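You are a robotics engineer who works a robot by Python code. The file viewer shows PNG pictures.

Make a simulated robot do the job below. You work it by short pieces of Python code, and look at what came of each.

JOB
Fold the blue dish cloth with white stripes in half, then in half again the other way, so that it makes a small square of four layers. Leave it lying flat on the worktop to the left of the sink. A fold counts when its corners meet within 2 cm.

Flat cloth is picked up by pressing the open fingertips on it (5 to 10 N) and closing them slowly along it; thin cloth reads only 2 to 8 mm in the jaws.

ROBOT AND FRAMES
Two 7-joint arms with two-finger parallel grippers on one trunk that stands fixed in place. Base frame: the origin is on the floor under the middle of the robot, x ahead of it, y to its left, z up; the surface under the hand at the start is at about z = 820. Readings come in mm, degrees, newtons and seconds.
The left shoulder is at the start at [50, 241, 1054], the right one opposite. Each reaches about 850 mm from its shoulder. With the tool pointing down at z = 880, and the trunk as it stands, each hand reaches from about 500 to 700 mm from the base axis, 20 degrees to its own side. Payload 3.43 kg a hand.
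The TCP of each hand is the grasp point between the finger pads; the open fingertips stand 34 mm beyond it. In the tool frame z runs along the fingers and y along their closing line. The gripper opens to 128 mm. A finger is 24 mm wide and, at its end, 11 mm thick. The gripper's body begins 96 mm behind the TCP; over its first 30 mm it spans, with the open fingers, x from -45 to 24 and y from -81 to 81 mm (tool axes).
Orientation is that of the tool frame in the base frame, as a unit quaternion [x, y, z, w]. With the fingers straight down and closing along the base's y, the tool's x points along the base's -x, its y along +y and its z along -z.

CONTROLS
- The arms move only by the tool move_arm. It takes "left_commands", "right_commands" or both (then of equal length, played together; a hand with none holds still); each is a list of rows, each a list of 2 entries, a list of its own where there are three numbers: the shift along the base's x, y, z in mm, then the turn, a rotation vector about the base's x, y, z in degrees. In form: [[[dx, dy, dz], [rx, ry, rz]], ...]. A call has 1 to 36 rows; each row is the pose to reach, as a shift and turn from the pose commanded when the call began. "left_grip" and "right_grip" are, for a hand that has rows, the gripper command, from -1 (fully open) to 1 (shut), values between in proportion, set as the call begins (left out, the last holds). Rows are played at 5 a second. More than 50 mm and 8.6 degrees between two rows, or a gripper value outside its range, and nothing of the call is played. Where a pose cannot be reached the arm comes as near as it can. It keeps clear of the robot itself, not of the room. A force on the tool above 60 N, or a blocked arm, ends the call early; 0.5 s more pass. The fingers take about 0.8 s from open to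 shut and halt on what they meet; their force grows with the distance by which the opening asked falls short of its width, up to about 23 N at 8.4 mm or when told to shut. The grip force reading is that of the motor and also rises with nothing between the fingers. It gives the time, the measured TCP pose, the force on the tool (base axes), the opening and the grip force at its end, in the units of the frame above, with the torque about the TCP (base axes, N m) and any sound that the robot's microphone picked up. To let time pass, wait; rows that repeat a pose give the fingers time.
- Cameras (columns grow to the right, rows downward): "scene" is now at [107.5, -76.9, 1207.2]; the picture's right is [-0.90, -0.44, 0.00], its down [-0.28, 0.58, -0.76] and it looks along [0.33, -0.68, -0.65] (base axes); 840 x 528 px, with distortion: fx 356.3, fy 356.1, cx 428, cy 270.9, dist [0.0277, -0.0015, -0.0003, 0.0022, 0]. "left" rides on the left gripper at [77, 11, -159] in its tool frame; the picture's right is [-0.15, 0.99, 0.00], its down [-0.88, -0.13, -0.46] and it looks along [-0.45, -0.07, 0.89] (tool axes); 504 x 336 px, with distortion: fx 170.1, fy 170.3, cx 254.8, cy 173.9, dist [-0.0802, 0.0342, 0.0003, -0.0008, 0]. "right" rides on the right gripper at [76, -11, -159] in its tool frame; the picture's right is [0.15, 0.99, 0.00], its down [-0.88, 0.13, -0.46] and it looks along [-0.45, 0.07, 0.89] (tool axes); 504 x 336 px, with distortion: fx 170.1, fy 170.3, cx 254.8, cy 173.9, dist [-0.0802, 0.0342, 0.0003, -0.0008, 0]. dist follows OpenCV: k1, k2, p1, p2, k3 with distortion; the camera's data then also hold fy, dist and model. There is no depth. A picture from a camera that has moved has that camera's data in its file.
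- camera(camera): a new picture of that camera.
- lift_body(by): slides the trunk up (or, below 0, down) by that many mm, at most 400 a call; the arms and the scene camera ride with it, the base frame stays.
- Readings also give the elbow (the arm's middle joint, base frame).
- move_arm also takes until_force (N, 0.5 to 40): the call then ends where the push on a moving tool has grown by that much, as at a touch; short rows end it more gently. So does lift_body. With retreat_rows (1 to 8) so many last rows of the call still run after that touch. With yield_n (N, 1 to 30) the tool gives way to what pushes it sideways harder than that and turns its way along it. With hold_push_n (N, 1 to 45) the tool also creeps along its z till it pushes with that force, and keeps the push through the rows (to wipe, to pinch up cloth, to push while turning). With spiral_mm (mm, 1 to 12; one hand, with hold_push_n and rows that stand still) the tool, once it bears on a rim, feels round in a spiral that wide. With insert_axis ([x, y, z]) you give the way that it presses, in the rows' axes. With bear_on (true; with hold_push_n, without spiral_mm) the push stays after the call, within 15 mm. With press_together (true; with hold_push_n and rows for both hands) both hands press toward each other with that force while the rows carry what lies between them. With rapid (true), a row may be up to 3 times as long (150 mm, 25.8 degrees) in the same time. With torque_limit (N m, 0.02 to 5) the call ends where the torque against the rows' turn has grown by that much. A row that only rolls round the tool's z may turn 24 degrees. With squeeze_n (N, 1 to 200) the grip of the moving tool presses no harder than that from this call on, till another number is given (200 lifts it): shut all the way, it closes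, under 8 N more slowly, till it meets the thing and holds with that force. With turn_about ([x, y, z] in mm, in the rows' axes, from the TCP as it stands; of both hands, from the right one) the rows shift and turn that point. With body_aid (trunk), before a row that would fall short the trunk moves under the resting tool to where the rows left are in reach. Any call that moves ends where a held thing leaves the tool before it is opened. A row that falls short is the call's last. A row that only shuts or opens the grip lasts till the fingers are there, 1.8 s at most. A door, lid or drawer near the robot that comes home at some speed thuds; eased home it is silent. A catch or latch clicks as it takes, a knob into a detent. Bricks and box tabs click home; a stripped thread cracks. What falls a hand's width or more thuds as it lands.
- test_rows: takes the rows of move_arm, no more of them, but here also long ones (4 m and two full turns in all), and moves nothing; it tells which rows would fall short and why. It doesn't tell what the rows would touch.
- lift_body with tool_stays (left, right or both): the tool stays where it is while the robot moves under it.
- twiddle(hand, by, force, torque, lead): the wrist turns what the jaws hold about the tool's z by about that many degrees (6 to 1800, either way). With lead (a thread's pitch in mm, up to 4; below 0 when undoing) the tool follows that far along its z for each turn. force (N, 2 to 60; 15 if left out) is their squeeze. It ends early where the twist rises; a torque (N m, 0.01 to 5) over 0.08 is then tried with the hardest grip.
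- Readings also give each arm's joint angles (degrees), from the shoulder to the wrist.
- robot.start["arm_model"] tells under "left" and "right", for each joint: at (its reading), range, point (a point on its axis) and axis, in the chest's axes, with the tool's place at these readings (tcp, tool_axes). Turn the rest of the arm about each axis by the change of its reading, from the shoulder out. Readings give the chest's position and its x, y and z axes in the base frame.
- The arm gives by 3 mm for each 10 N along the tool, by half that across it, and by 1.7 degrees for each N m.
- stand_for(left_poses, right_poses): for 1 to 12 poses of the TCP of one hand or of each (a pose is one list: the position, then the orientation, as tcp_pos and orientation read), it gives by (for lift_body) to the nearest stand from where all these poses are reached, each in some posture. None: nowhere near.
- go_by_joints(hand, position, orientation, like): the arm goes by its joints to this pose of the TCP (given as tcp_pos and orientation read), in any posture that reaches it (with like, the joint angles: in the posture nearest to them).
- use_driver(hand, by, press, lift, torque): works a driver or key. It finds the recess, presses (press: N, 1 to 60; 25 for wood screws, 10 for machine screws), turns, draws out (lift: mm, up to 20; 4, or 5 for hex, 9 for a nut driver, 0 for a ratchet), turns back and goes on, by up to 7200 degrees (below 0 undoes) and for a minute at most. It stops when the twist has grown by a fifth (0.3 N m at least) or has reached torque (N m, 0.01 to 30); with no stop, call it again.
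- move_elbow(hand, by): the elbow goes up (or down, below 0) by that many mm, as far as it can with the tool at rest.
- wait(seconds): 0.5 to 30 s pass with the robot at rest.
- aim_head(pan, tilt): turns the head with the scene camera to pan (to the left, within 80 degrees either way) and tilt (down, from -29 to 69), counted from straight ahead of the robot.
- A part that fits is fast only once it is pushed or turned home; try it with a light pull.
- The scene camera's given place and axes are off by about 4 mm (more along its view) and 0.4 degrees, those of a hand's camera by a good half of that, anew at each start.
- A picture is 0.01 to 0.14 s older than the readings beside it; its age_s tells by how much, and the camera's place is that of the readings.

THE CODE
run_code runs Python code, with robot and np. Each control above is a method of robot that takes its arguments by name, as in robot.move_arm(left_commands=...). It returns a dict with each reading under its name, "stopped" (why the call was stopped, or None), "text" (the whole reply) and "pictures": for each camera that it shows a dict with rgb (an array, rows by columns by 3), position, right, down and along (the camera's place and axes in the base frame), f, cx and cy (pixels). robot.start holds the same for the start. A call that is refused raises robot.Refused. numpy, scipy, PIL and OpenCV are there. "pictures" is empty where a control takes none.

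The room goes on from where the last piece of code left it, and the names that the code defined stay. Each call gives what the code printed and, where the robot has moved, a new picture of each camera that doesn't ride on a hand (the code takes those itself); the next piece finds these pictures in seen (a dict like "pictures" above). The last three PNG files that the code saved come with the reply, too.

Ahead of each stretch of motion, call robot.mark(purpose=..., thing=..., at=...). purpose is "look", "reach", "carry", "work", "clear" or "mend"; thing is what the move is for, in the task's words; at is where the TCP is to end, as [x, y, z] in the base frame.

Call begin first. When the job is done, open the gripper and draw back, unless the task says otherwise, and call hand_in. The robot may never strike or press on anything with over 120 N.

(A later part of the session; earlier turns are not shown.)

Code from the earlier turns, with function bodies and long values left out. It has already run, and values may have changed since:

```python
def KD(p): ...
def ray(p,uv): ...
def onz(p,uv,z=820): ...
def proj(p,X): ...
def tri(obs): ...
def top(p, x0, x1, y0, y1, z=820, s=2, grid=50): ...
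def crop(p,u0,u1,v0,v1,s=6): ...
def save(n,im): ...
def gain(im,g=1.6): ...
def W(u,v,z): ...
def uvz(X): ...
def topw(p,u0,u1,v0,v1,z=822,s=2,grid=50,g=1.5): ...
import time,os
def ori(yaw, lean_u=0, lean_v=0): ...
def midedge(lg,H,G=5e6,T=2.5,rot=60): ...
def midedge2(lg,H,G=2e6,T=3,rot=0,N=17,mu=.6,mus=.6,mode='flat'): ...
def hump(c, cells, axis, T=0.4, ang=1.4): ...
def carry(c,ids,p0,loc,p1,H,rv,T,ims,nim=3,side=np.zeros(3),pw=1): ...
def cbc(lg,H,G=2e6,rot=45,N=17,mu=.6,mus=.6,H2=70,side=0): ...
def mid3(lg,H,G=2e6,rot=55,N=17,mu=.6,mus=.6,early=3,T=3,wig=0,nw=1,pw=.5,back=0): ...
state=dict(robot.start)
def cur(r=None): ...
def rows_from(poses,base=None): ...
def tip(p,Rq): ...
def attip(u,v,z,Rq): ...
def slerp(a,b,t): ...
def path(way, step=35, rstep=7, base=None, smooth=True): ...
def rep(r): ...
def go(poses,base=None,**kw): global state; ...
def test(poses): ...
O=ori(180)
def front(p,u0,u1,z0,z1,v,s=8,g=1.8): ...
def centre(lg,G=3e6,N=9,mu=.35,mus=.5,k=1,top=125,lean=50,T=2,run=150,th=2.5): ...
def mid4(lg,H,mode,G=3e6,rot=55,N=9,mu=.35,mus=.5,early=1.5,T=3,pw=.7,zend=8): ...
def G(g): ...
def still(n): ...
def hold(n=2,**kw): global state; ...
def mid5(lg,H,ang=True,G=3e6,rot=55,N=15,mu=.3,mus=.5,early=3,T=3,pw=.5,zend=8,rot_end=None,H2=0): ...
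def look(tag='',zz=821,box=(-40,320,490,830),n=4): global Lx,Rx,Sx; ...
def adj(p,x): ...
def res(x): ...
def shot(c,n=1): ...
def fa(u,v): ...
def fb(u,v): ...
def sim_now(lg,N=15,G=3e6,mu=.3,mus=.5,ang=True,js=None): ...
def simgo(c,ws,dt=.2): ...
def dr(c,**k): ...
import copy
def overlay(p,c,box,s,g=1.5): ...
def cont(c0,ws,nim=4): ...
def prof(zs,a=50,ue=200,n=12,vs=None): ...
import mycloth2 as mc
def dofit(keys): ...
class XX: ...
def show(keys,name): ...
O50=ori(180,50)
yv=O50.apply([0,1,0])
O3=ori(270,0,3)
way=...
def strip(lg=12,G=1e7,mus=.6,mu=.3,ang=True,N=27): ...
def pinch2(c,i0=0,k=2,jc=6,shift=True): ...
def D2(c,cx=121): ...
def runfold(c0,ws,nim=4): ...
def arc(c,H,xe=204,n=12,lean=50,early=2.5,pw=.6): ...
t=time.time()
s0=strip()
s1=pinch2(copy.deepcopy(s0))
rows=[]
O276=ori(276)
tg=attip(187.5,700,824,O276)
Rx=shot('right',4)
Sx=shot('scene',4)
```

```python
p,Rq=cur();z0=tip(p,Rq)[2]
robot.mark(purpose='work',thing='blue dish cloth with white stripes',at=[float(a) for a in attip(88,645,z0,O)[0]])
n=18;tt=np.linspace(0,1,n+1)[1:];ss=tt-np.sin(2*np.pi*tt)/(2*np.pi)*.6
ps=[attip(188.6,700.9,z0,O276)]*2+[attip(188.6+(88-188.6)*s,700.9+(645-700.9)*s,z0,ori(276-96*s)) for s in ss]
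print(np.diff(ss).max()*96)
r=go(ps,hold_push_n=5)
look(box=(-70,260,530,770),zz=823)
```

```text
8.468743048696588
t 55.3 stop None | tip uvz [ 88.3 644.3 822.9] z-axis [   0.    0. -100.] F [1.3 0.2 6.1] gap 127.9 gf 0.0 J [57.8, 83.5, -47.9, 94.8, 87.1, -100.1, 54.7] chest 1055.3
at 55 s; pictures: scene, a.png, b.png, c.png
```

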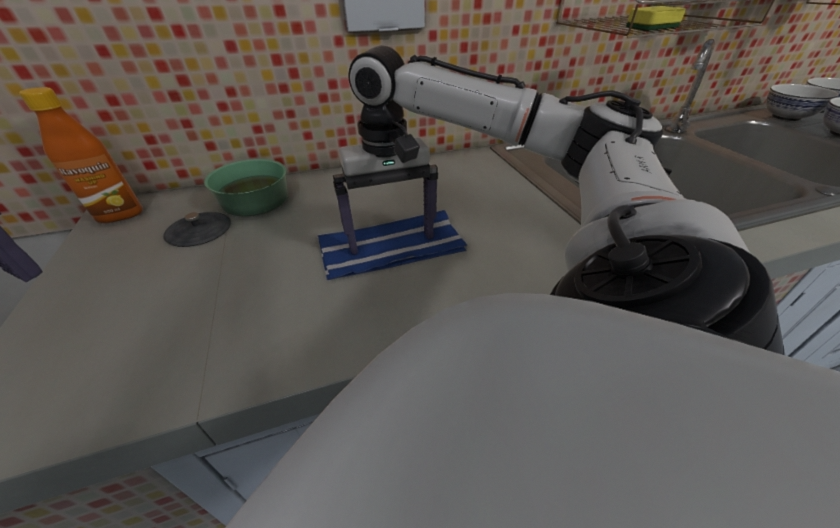

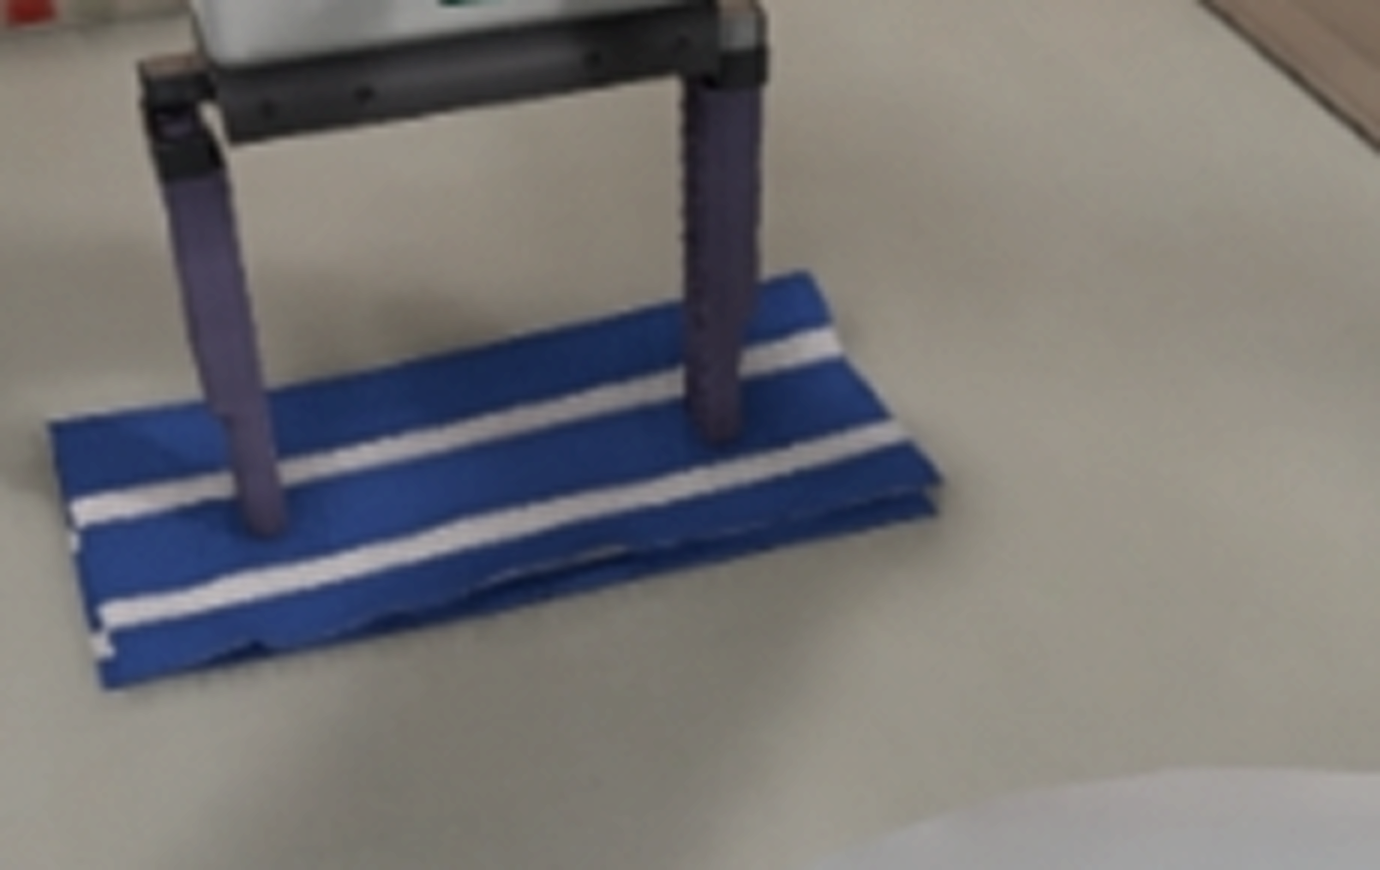

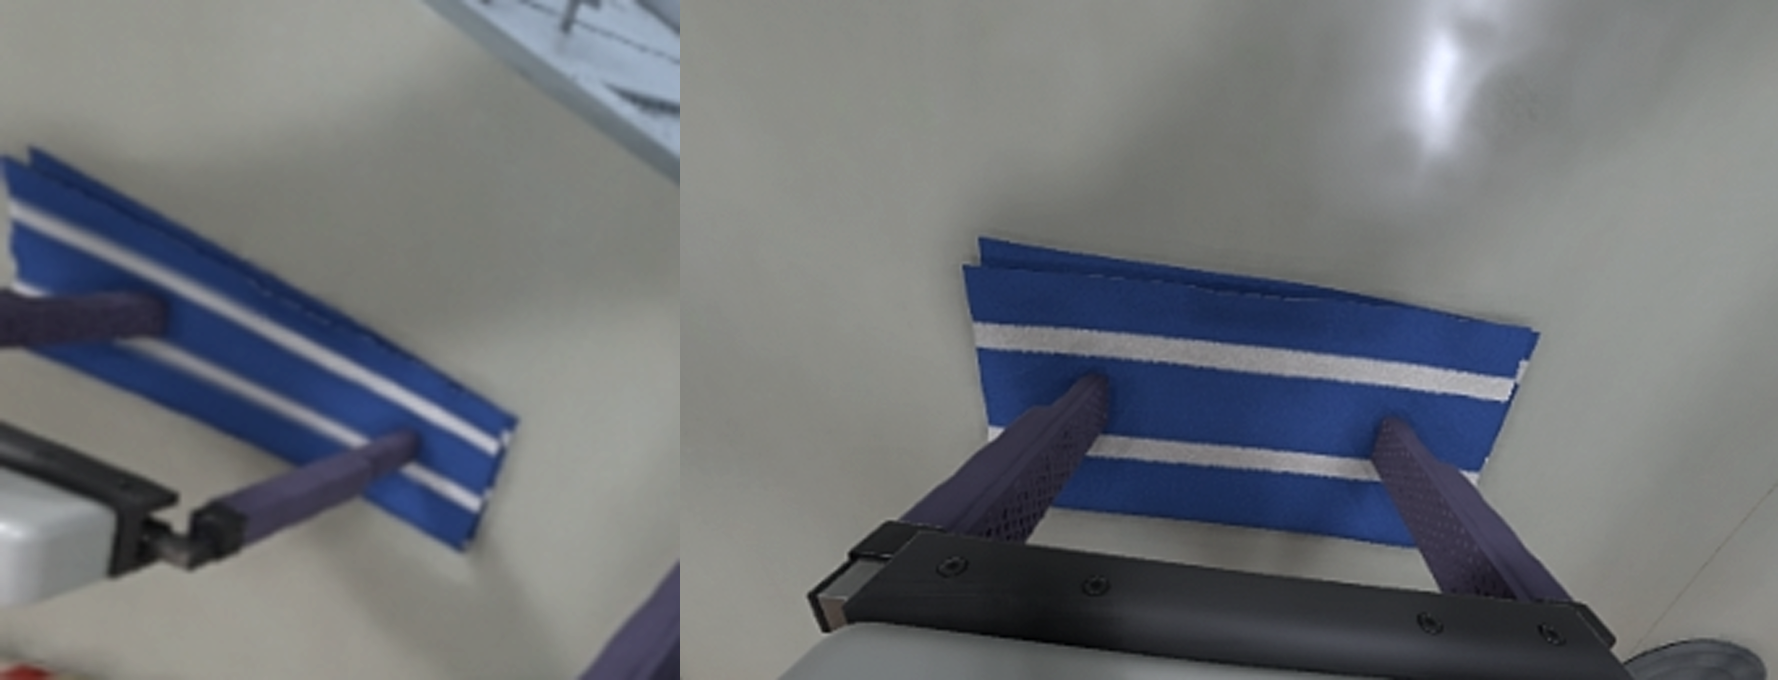

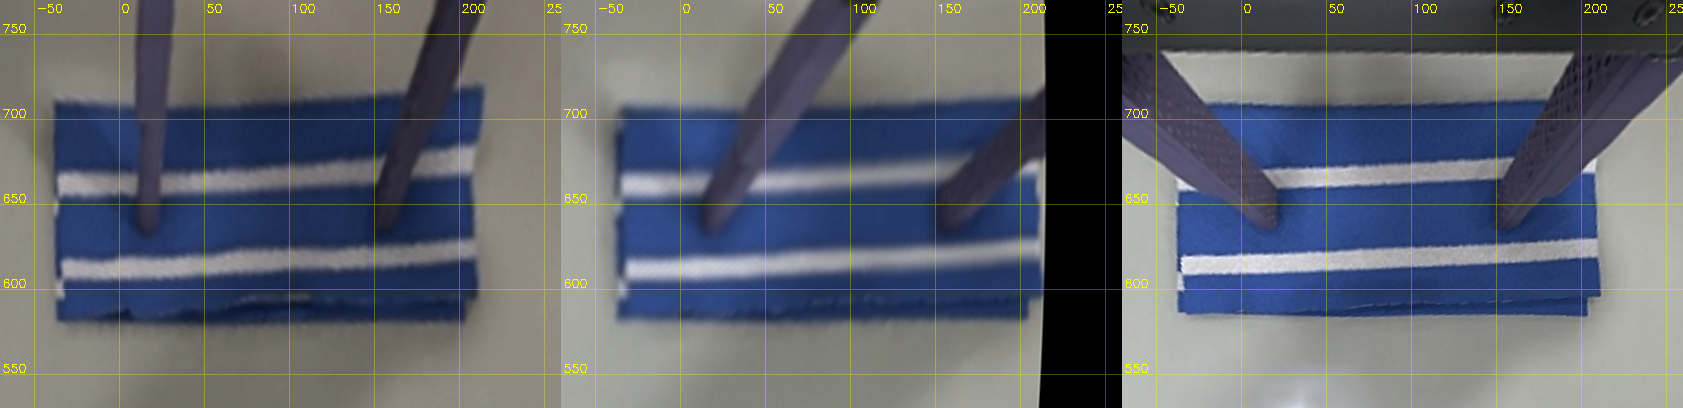

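```python
Op=ori(180,-2.3)
tg=attip(-23,642,822,Op)
robot.mark(purpose='reach',thing='blue dish cloth with white stripes',at=[float(a) for a in tg[0]])
r=go([attip(88,644,831,O),attip(85,644,843,O)])
r=go([attip(74,644,848,O),attip(50,643,850,O),attip(22,642,849,ori(180,-1)),attip(-3,642,844,ori(180,-2)),attip(-18,642,837,Op),attip(-23,642,831,Op)],right_grip=G(45))
Rx=shot('right',4)
save('c.png',topw(Rx,-80,80,570,720,z=823,s=5,grid=10))
```

```text
t 56.0 stop None | tip uvz [ 83.8 645.1 840.9] z-axis [  -0.   -0. -100.] F [ 0.4 -0.1  0.3] gap 127.9 gf 0.1 J [59.9, 82.3, -46.3, 93.9, 87.3, -103.9, 54.8] chest 1055.2
t 57.8 stop None | tip uvz [-22.4 642.4 828.5] z-axis [   4.    0. -100.] F [-0.3  0.1 -0.2] gap 44.5 gf 0.1 J [71.7, 63.2, -56.9, 86.9, 79.5, -108.3, 64.7] chest 1056.6
at 58 s; pictures: scene, c.png
```

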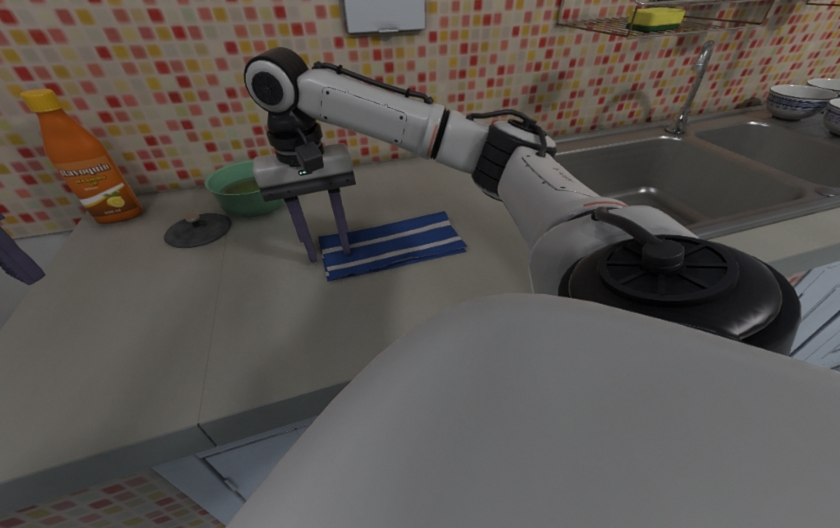

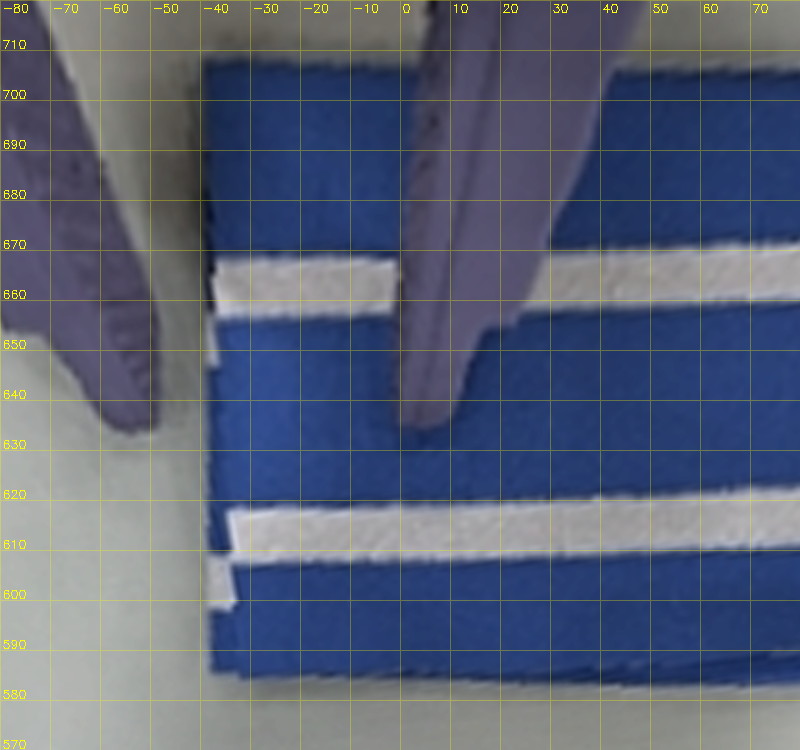

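```python
print(state['right_elbow'])
p,Rq=cur()
r=go([(p+[0,0,-d],Op) for d in (3,5.5)]+[(p+[0,0,-5.5],Op)]*3,hold_push_n=7)
ims=[]
for g in (34,24):
    hold(2,hold_push_n=7,right_grip=G(g))
Rx=shot('right',3);Sx=shot('scene',4);Lx=shot('left',4)
save('a.png',np.hstack([gain(crop(Rx,200,320,100,220,6),1.5),gain(crop(Sx,290,380,205,295,8),1.8),gain(crop(Lx,85,165,125,205,9),1.5)]))
```

```text
[200.1, -512.1, 1019.0]
t 59.0 stop None | tip uvz [-23.3 642.5 821.8] z-axis [   4.    0. -100.] F [-0.4  0.7  7.4] gap 44.5 gf 0.1 J [70.4, 63.7, -56.8, 87.3, 79.4, -106.7, 64.7] chest 1056.6
t 60.0 stop None | tip uvz [-23.3 642.3 821.8] z-axis [   4.    0. -100.] F [0.4 0.5 6.7] gap 34.3 gf 2.2 J [70.5, 63.5, -56.9, 87.2, 79.3, -107.0, 64.7] chest 1056.6
t 61.0 stop None | tip uvz [-22.4 643.1 821.7] z-axis [   4.   -0. -100.] F [1.2 0.4 8.1] gap 24.7 gf 0.9 J [70.6, 63.4, -56.8, 86.8, 79.4, -107.1, 64.5] chest 1056.6
at 61 s; pictures: scene
```

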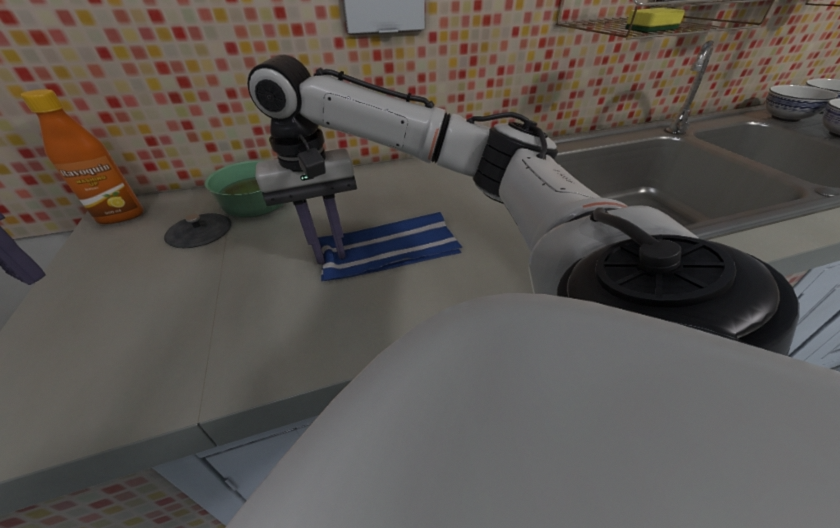

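View /workdir/runs/start0/a.png

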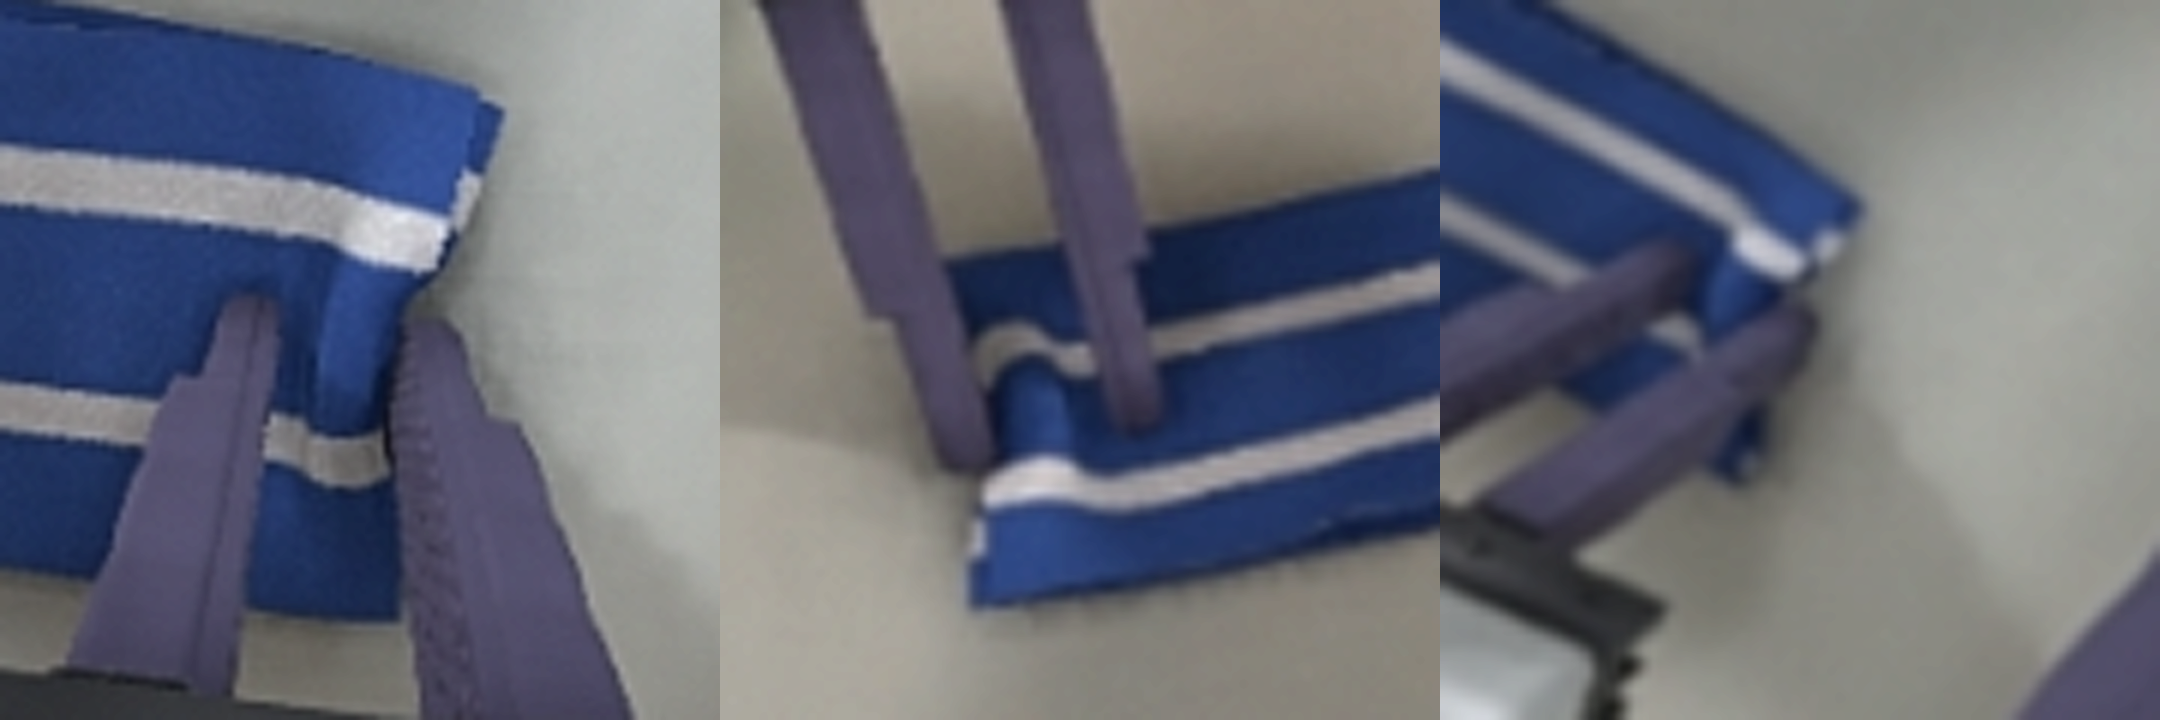

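```python
hold(2,hold_push_n=7,right_grip=G(14))
hold(3,hold_push_n=6,right_grip=1)
Rx=shot('right',3);Sx=shot('scene',4);Lx=shot('left',4)
save('p.png',np.hstack([gain(crop(Rx,200,320,100,220,5),1.5),gain(crop(Sx,285,385,200,300,6),1.8),gain(crop(Lx,85,165,125,200,8),1.5)]))
save('q.png',np.hstack([topw(p,-80,220,560,730,z=823,s=2) for p in (Sx,Lx,Rx)]))
```

```text
t 62.0 stop None | tip uvz [-21.9 643.3 821.9] z-axis [   4.    0. -100.] F [2.  0.6 7.4] gap 12.7 gf 1.3 J [70.6, 63.5, -56.9, 87.2, 79.1, -107.1, 64.2] chest 1056.6
t 63.6 stop None | tip uvz [-22.9 643.1 822. ] z-axis [   4.    0. -100.] F [ 1.2 -0.9  7.5] gap 8.8 gf 12.9 J [70.6, 63.4, -56.8, 87.1, 79.2, -107.1, 64.3] chest 1056.6
at 64 s; pictures: scene, p.png, q.png
```

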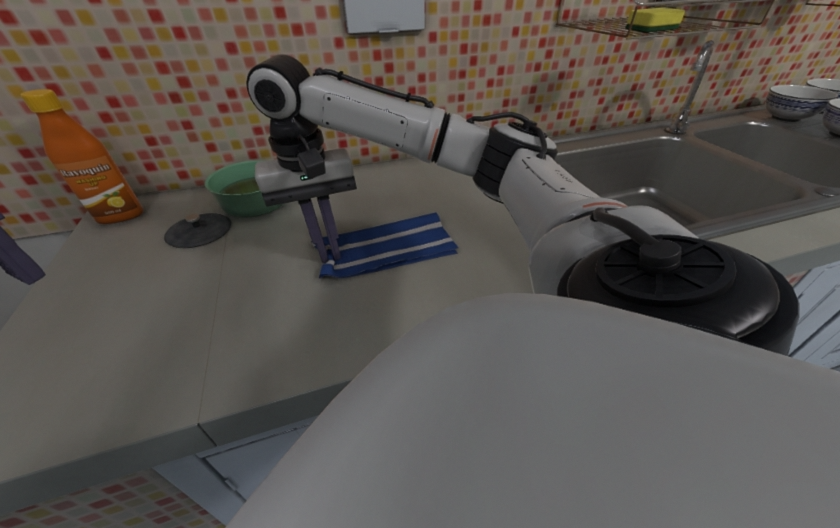

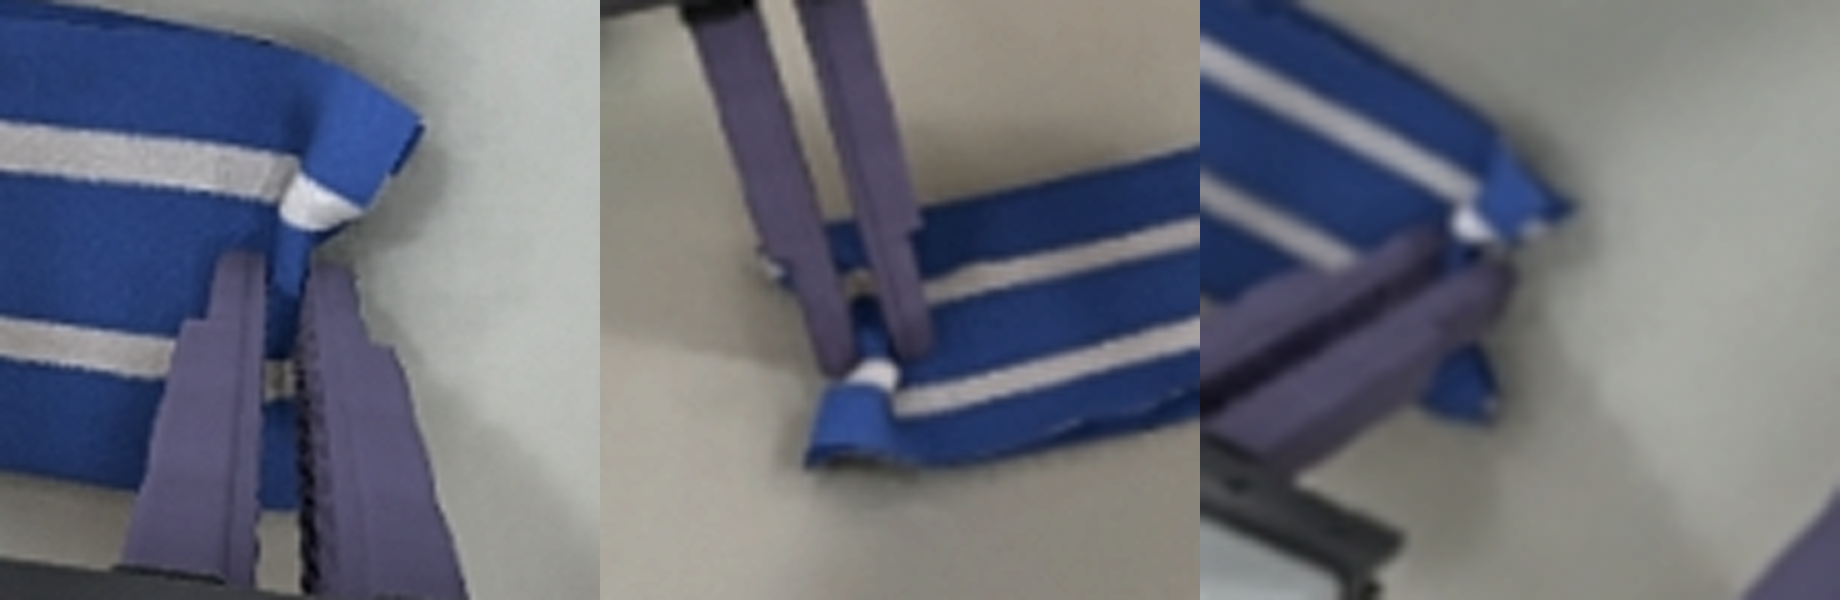

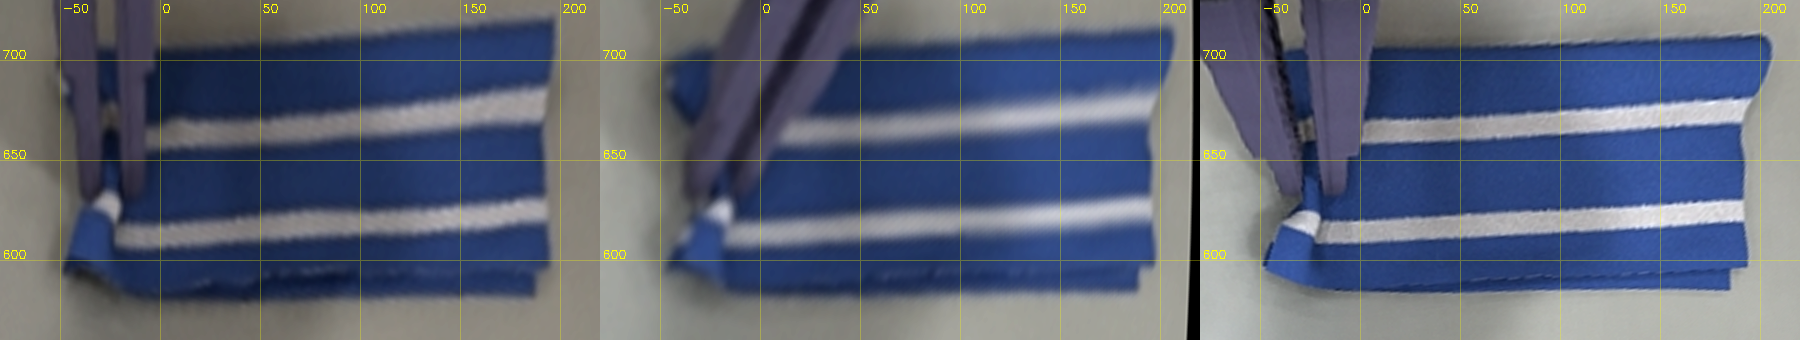

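```python
robot.mark(purpose='work',thing='blue dish cloth with white stripes',at=[float(a) for a in attip(157,646,842,O50)[0]])
way=[(-22,828,0),(-20,836,4),(-15,844,10),(-7,850,17),(3,855,24),(15,858,31),(28,860,38),(42,860,44),(56,859,48),(70,858,50),(83,856,50),(93,854,50),(98,853,50)]
ps=[attip(u,643+2*(u+22)/120,z,ori(180,a)) for u,z,a in way]
test(ps+[attip(157,646,840,O50)])
r=go(ps)
def look2(zz=823,box=(-60,240,550,740),n=4):
    global Sx,Lx,Rx
    Sx=shot('scene',n);Lx=shot('left',n);Rx=shot('right',n)
    save('p.png',np.hstack([gain(crop(Sx,330,490,185,290,6),1.7),gain(crop(Lx,0,140,70,196,5),1.4)]))
    save('q.png',np.hstack([topw(p,*box,z=zz,s=2) for p in (Sx,Lx,Rx)]))
look2()
```

```text
every row is in reach
t 66.6 stop None | tip uvz [ 97.5 645.4 849.9] z-axis [-77.   0. -64.] F [-0.1  0.5  0.2] gap 4.5 gf 23.4 J [59.6, 109.0, -77.5, 86.4, 153.4, -63.4, 1.9] chest 1055.4
at 67 s; pictures: scene, p.png, q.png
```

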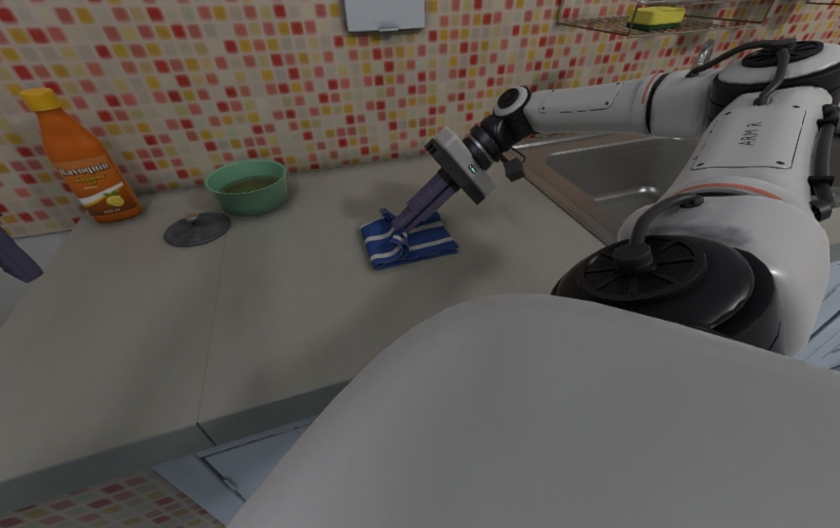

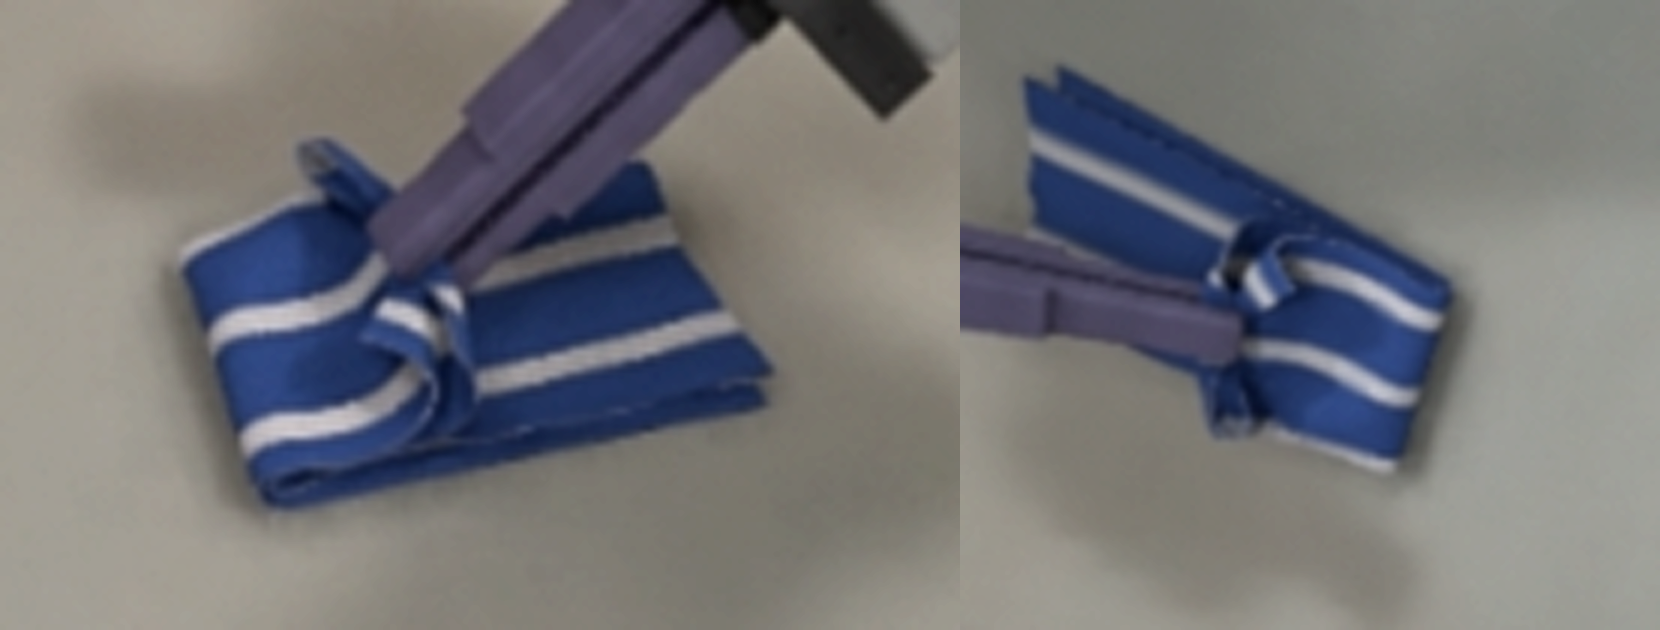

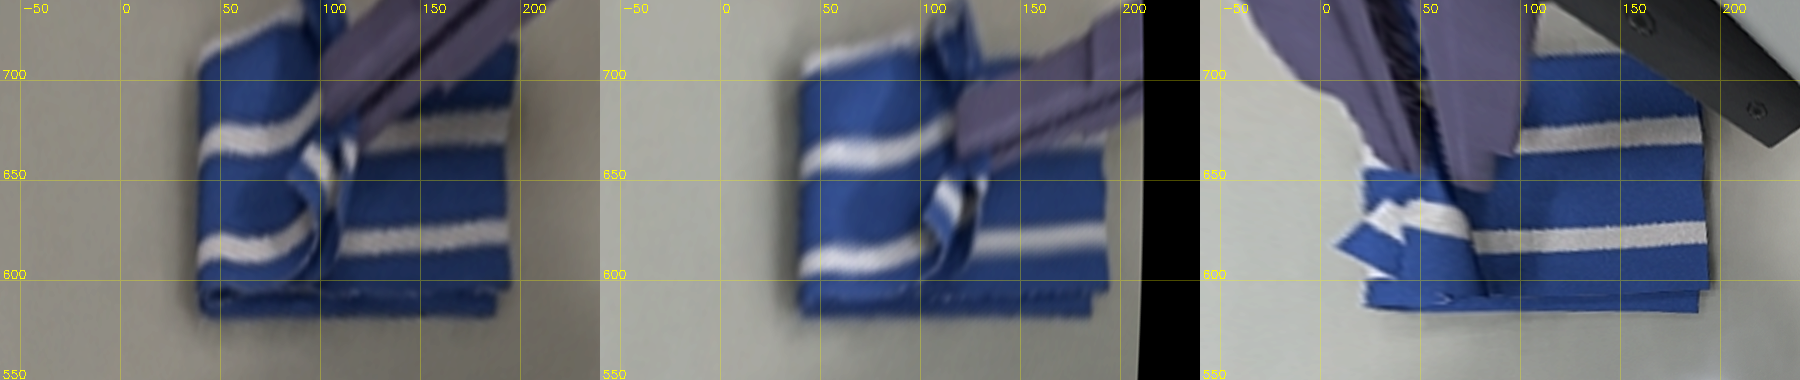

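```python
way=[(103,849.5),(113,848),(125,846),(137,843.5),(148,841.5),(154,840.3),(157,840)]
r=go([attip(u,645.5,z,O50) for u,z in way])
look2()
```

```text
t 68.3 stop None | tip uvz [158.3 644.1 840.1] z-axis [-77.   0. -64.] F [ 0.1 -0.8 -0.3] gap 4.5 gf 22.8 J [68.3, 110.6, -87.1, 78.7, 153.4, -71.3, -4.5] chest 1057.1
at 68 s; pictures: scene, p.png, q.png
```

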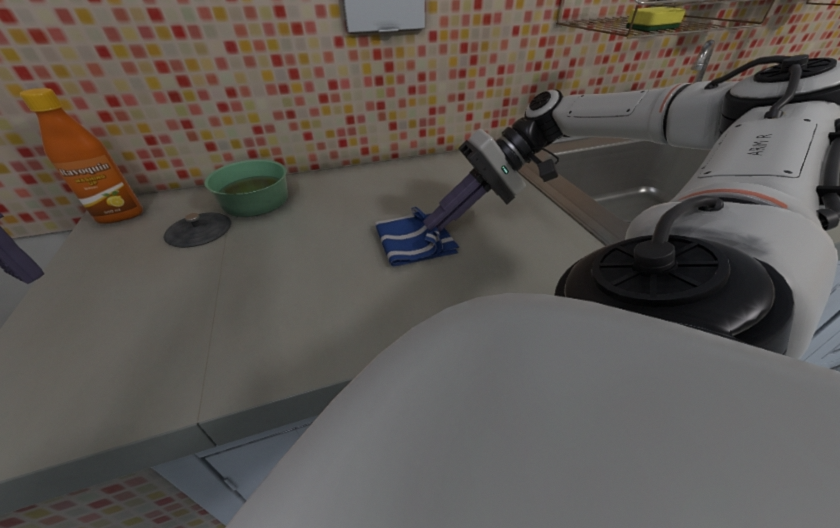

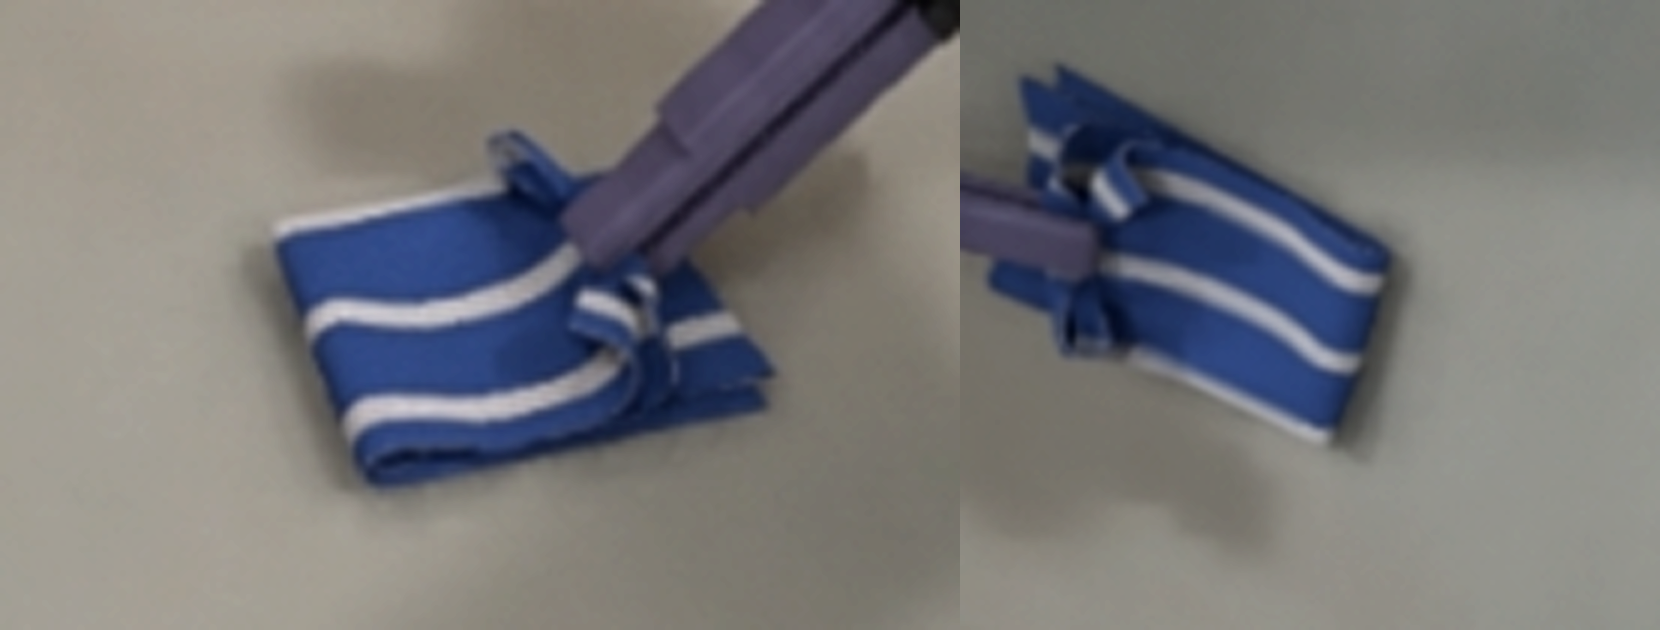

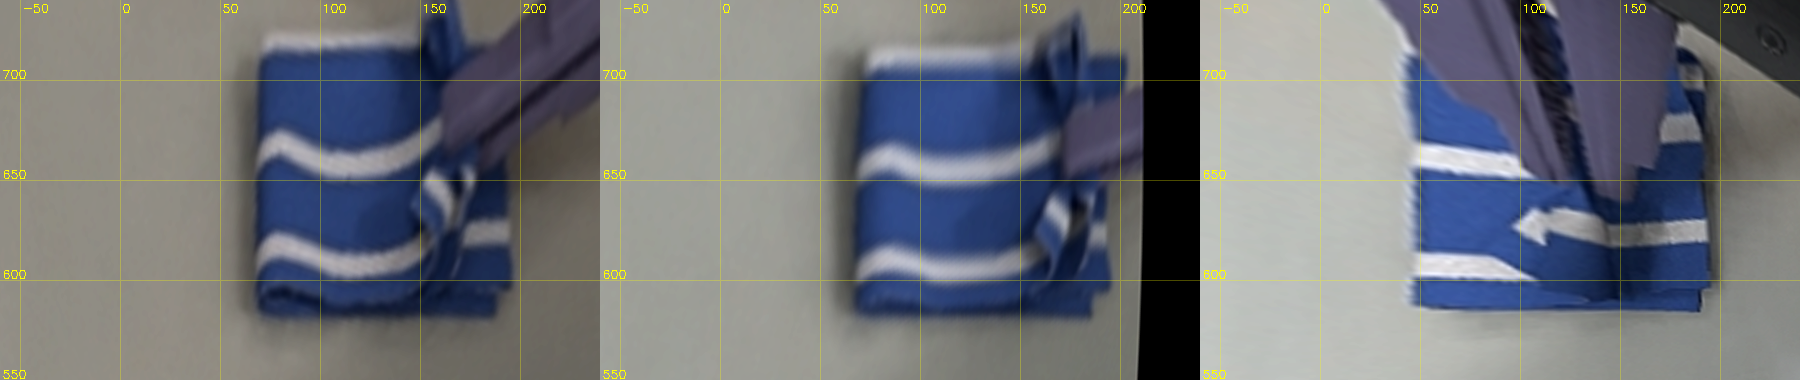

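```python
r=go([attip(162,646,840,O50),attip(164,646.5,840,O50),attip(164,646.5,840,O50)])
p,_=cur();r=go([(p+yv*7,O50),(p+yv*9,O50)],right_grip=G(22))
p,_=cur();r=go([(p+yv*6,O50),(p+yv*7,O50),(p+yv*7,O50)],right_grip=G(36))
look2()
```

```text
t 69.2 stop None | tip uvz [161.8 646.8 839.3] z-axis [-77.  -1. -64.] F [-0.2 -0.1  0.4] gap 4.5 gf 22.8 J [68.7, 109.8, -87.7, 76.5, 154.1, -72.8, -6.1] chest 1057.1
t 69.9 stop None | tip uvz [156.7 647.8 846.3] z-axis [-76.  -0. -64.] F [-0.2  0.8  0.5] gap 21.8 gf 0.1 J [68.2, 110.3, -85.7, 78.1, 152.8, -72.0, -3.5] chest 1057.1
t 70.6 stop None | tip uvz [152.3 647.1 851.8] z-axis [-77.   0. -64.] F [ 0.3  0.3 -0.1] gap 35.5 gf 0.1 J [68.3, 110.4, -85.0, 78.7, 152.7, -72.0, -2.8] chest 1057.1
at 71 s; pictures: scene, p.png, q.png
```

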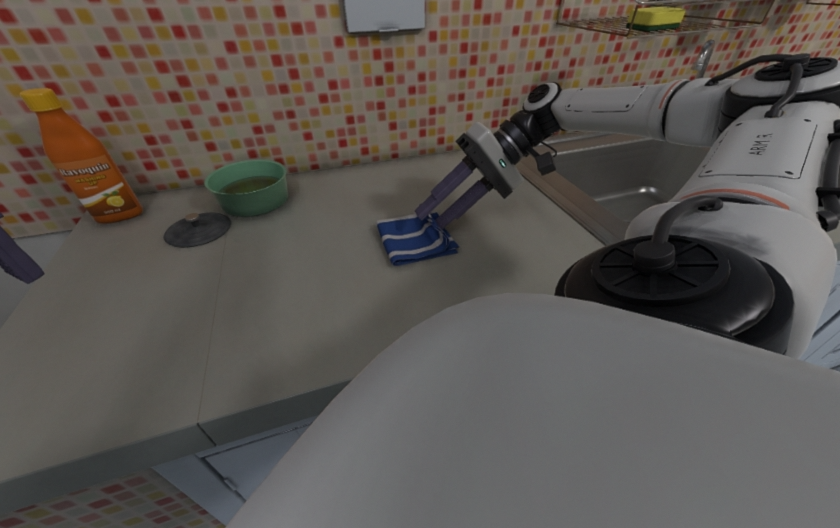

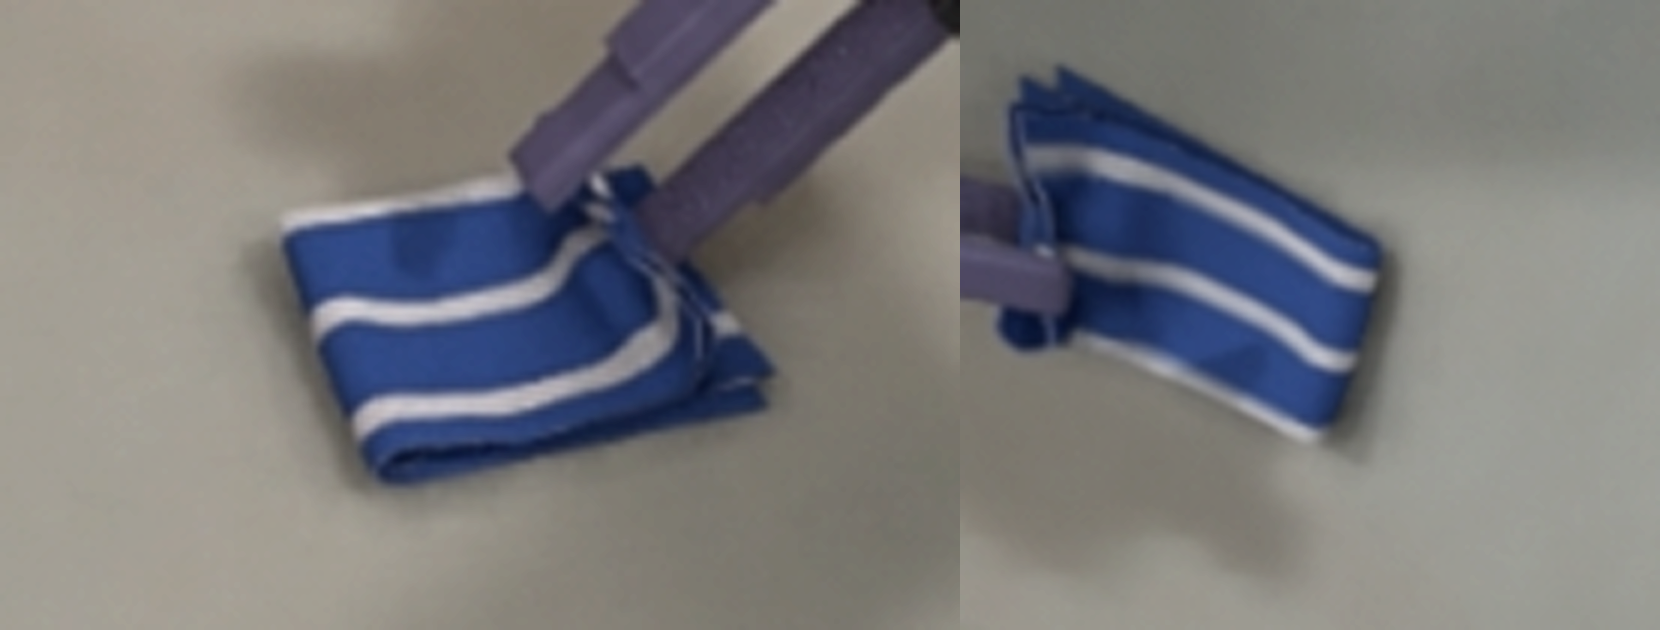

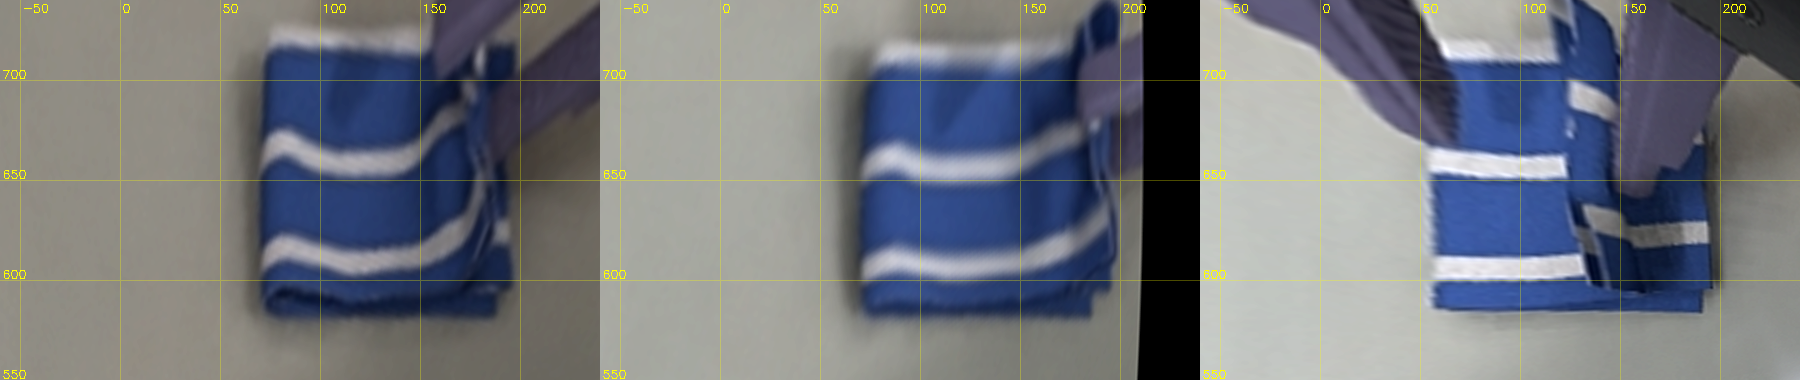

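```python
tg=attip(205,647,905,ori(180,22))
robot.mark(purpose='clear',thing='blue dish cloth with white stripes',at=[float(a) for a in tg[0]])
r=go([attip(157,647,852,O50),attip(167,647,853,O50),attip(180,647,855,O50),attip(193,647,860,ori(180,47)),attip(203,647,872,ori(180,41)),attip(207,647,887,ori(180,33)),attip(206,647,899,ori(180,26)),tg])
look2(n=8)
```

```text
t 72.7 stop None | tip uvz [204.6 647.6 905. ] z-axis [-37.   0. -93.] F [ 0.4 -0.6 -0.5] gap 35.5 gf 0.2 J [58.9, 110.4, -53.9, 83.2, 119.8, -89.1, 23.4] chest 1053.3
at 73 s; pictures: scene, p.png, q.png
```

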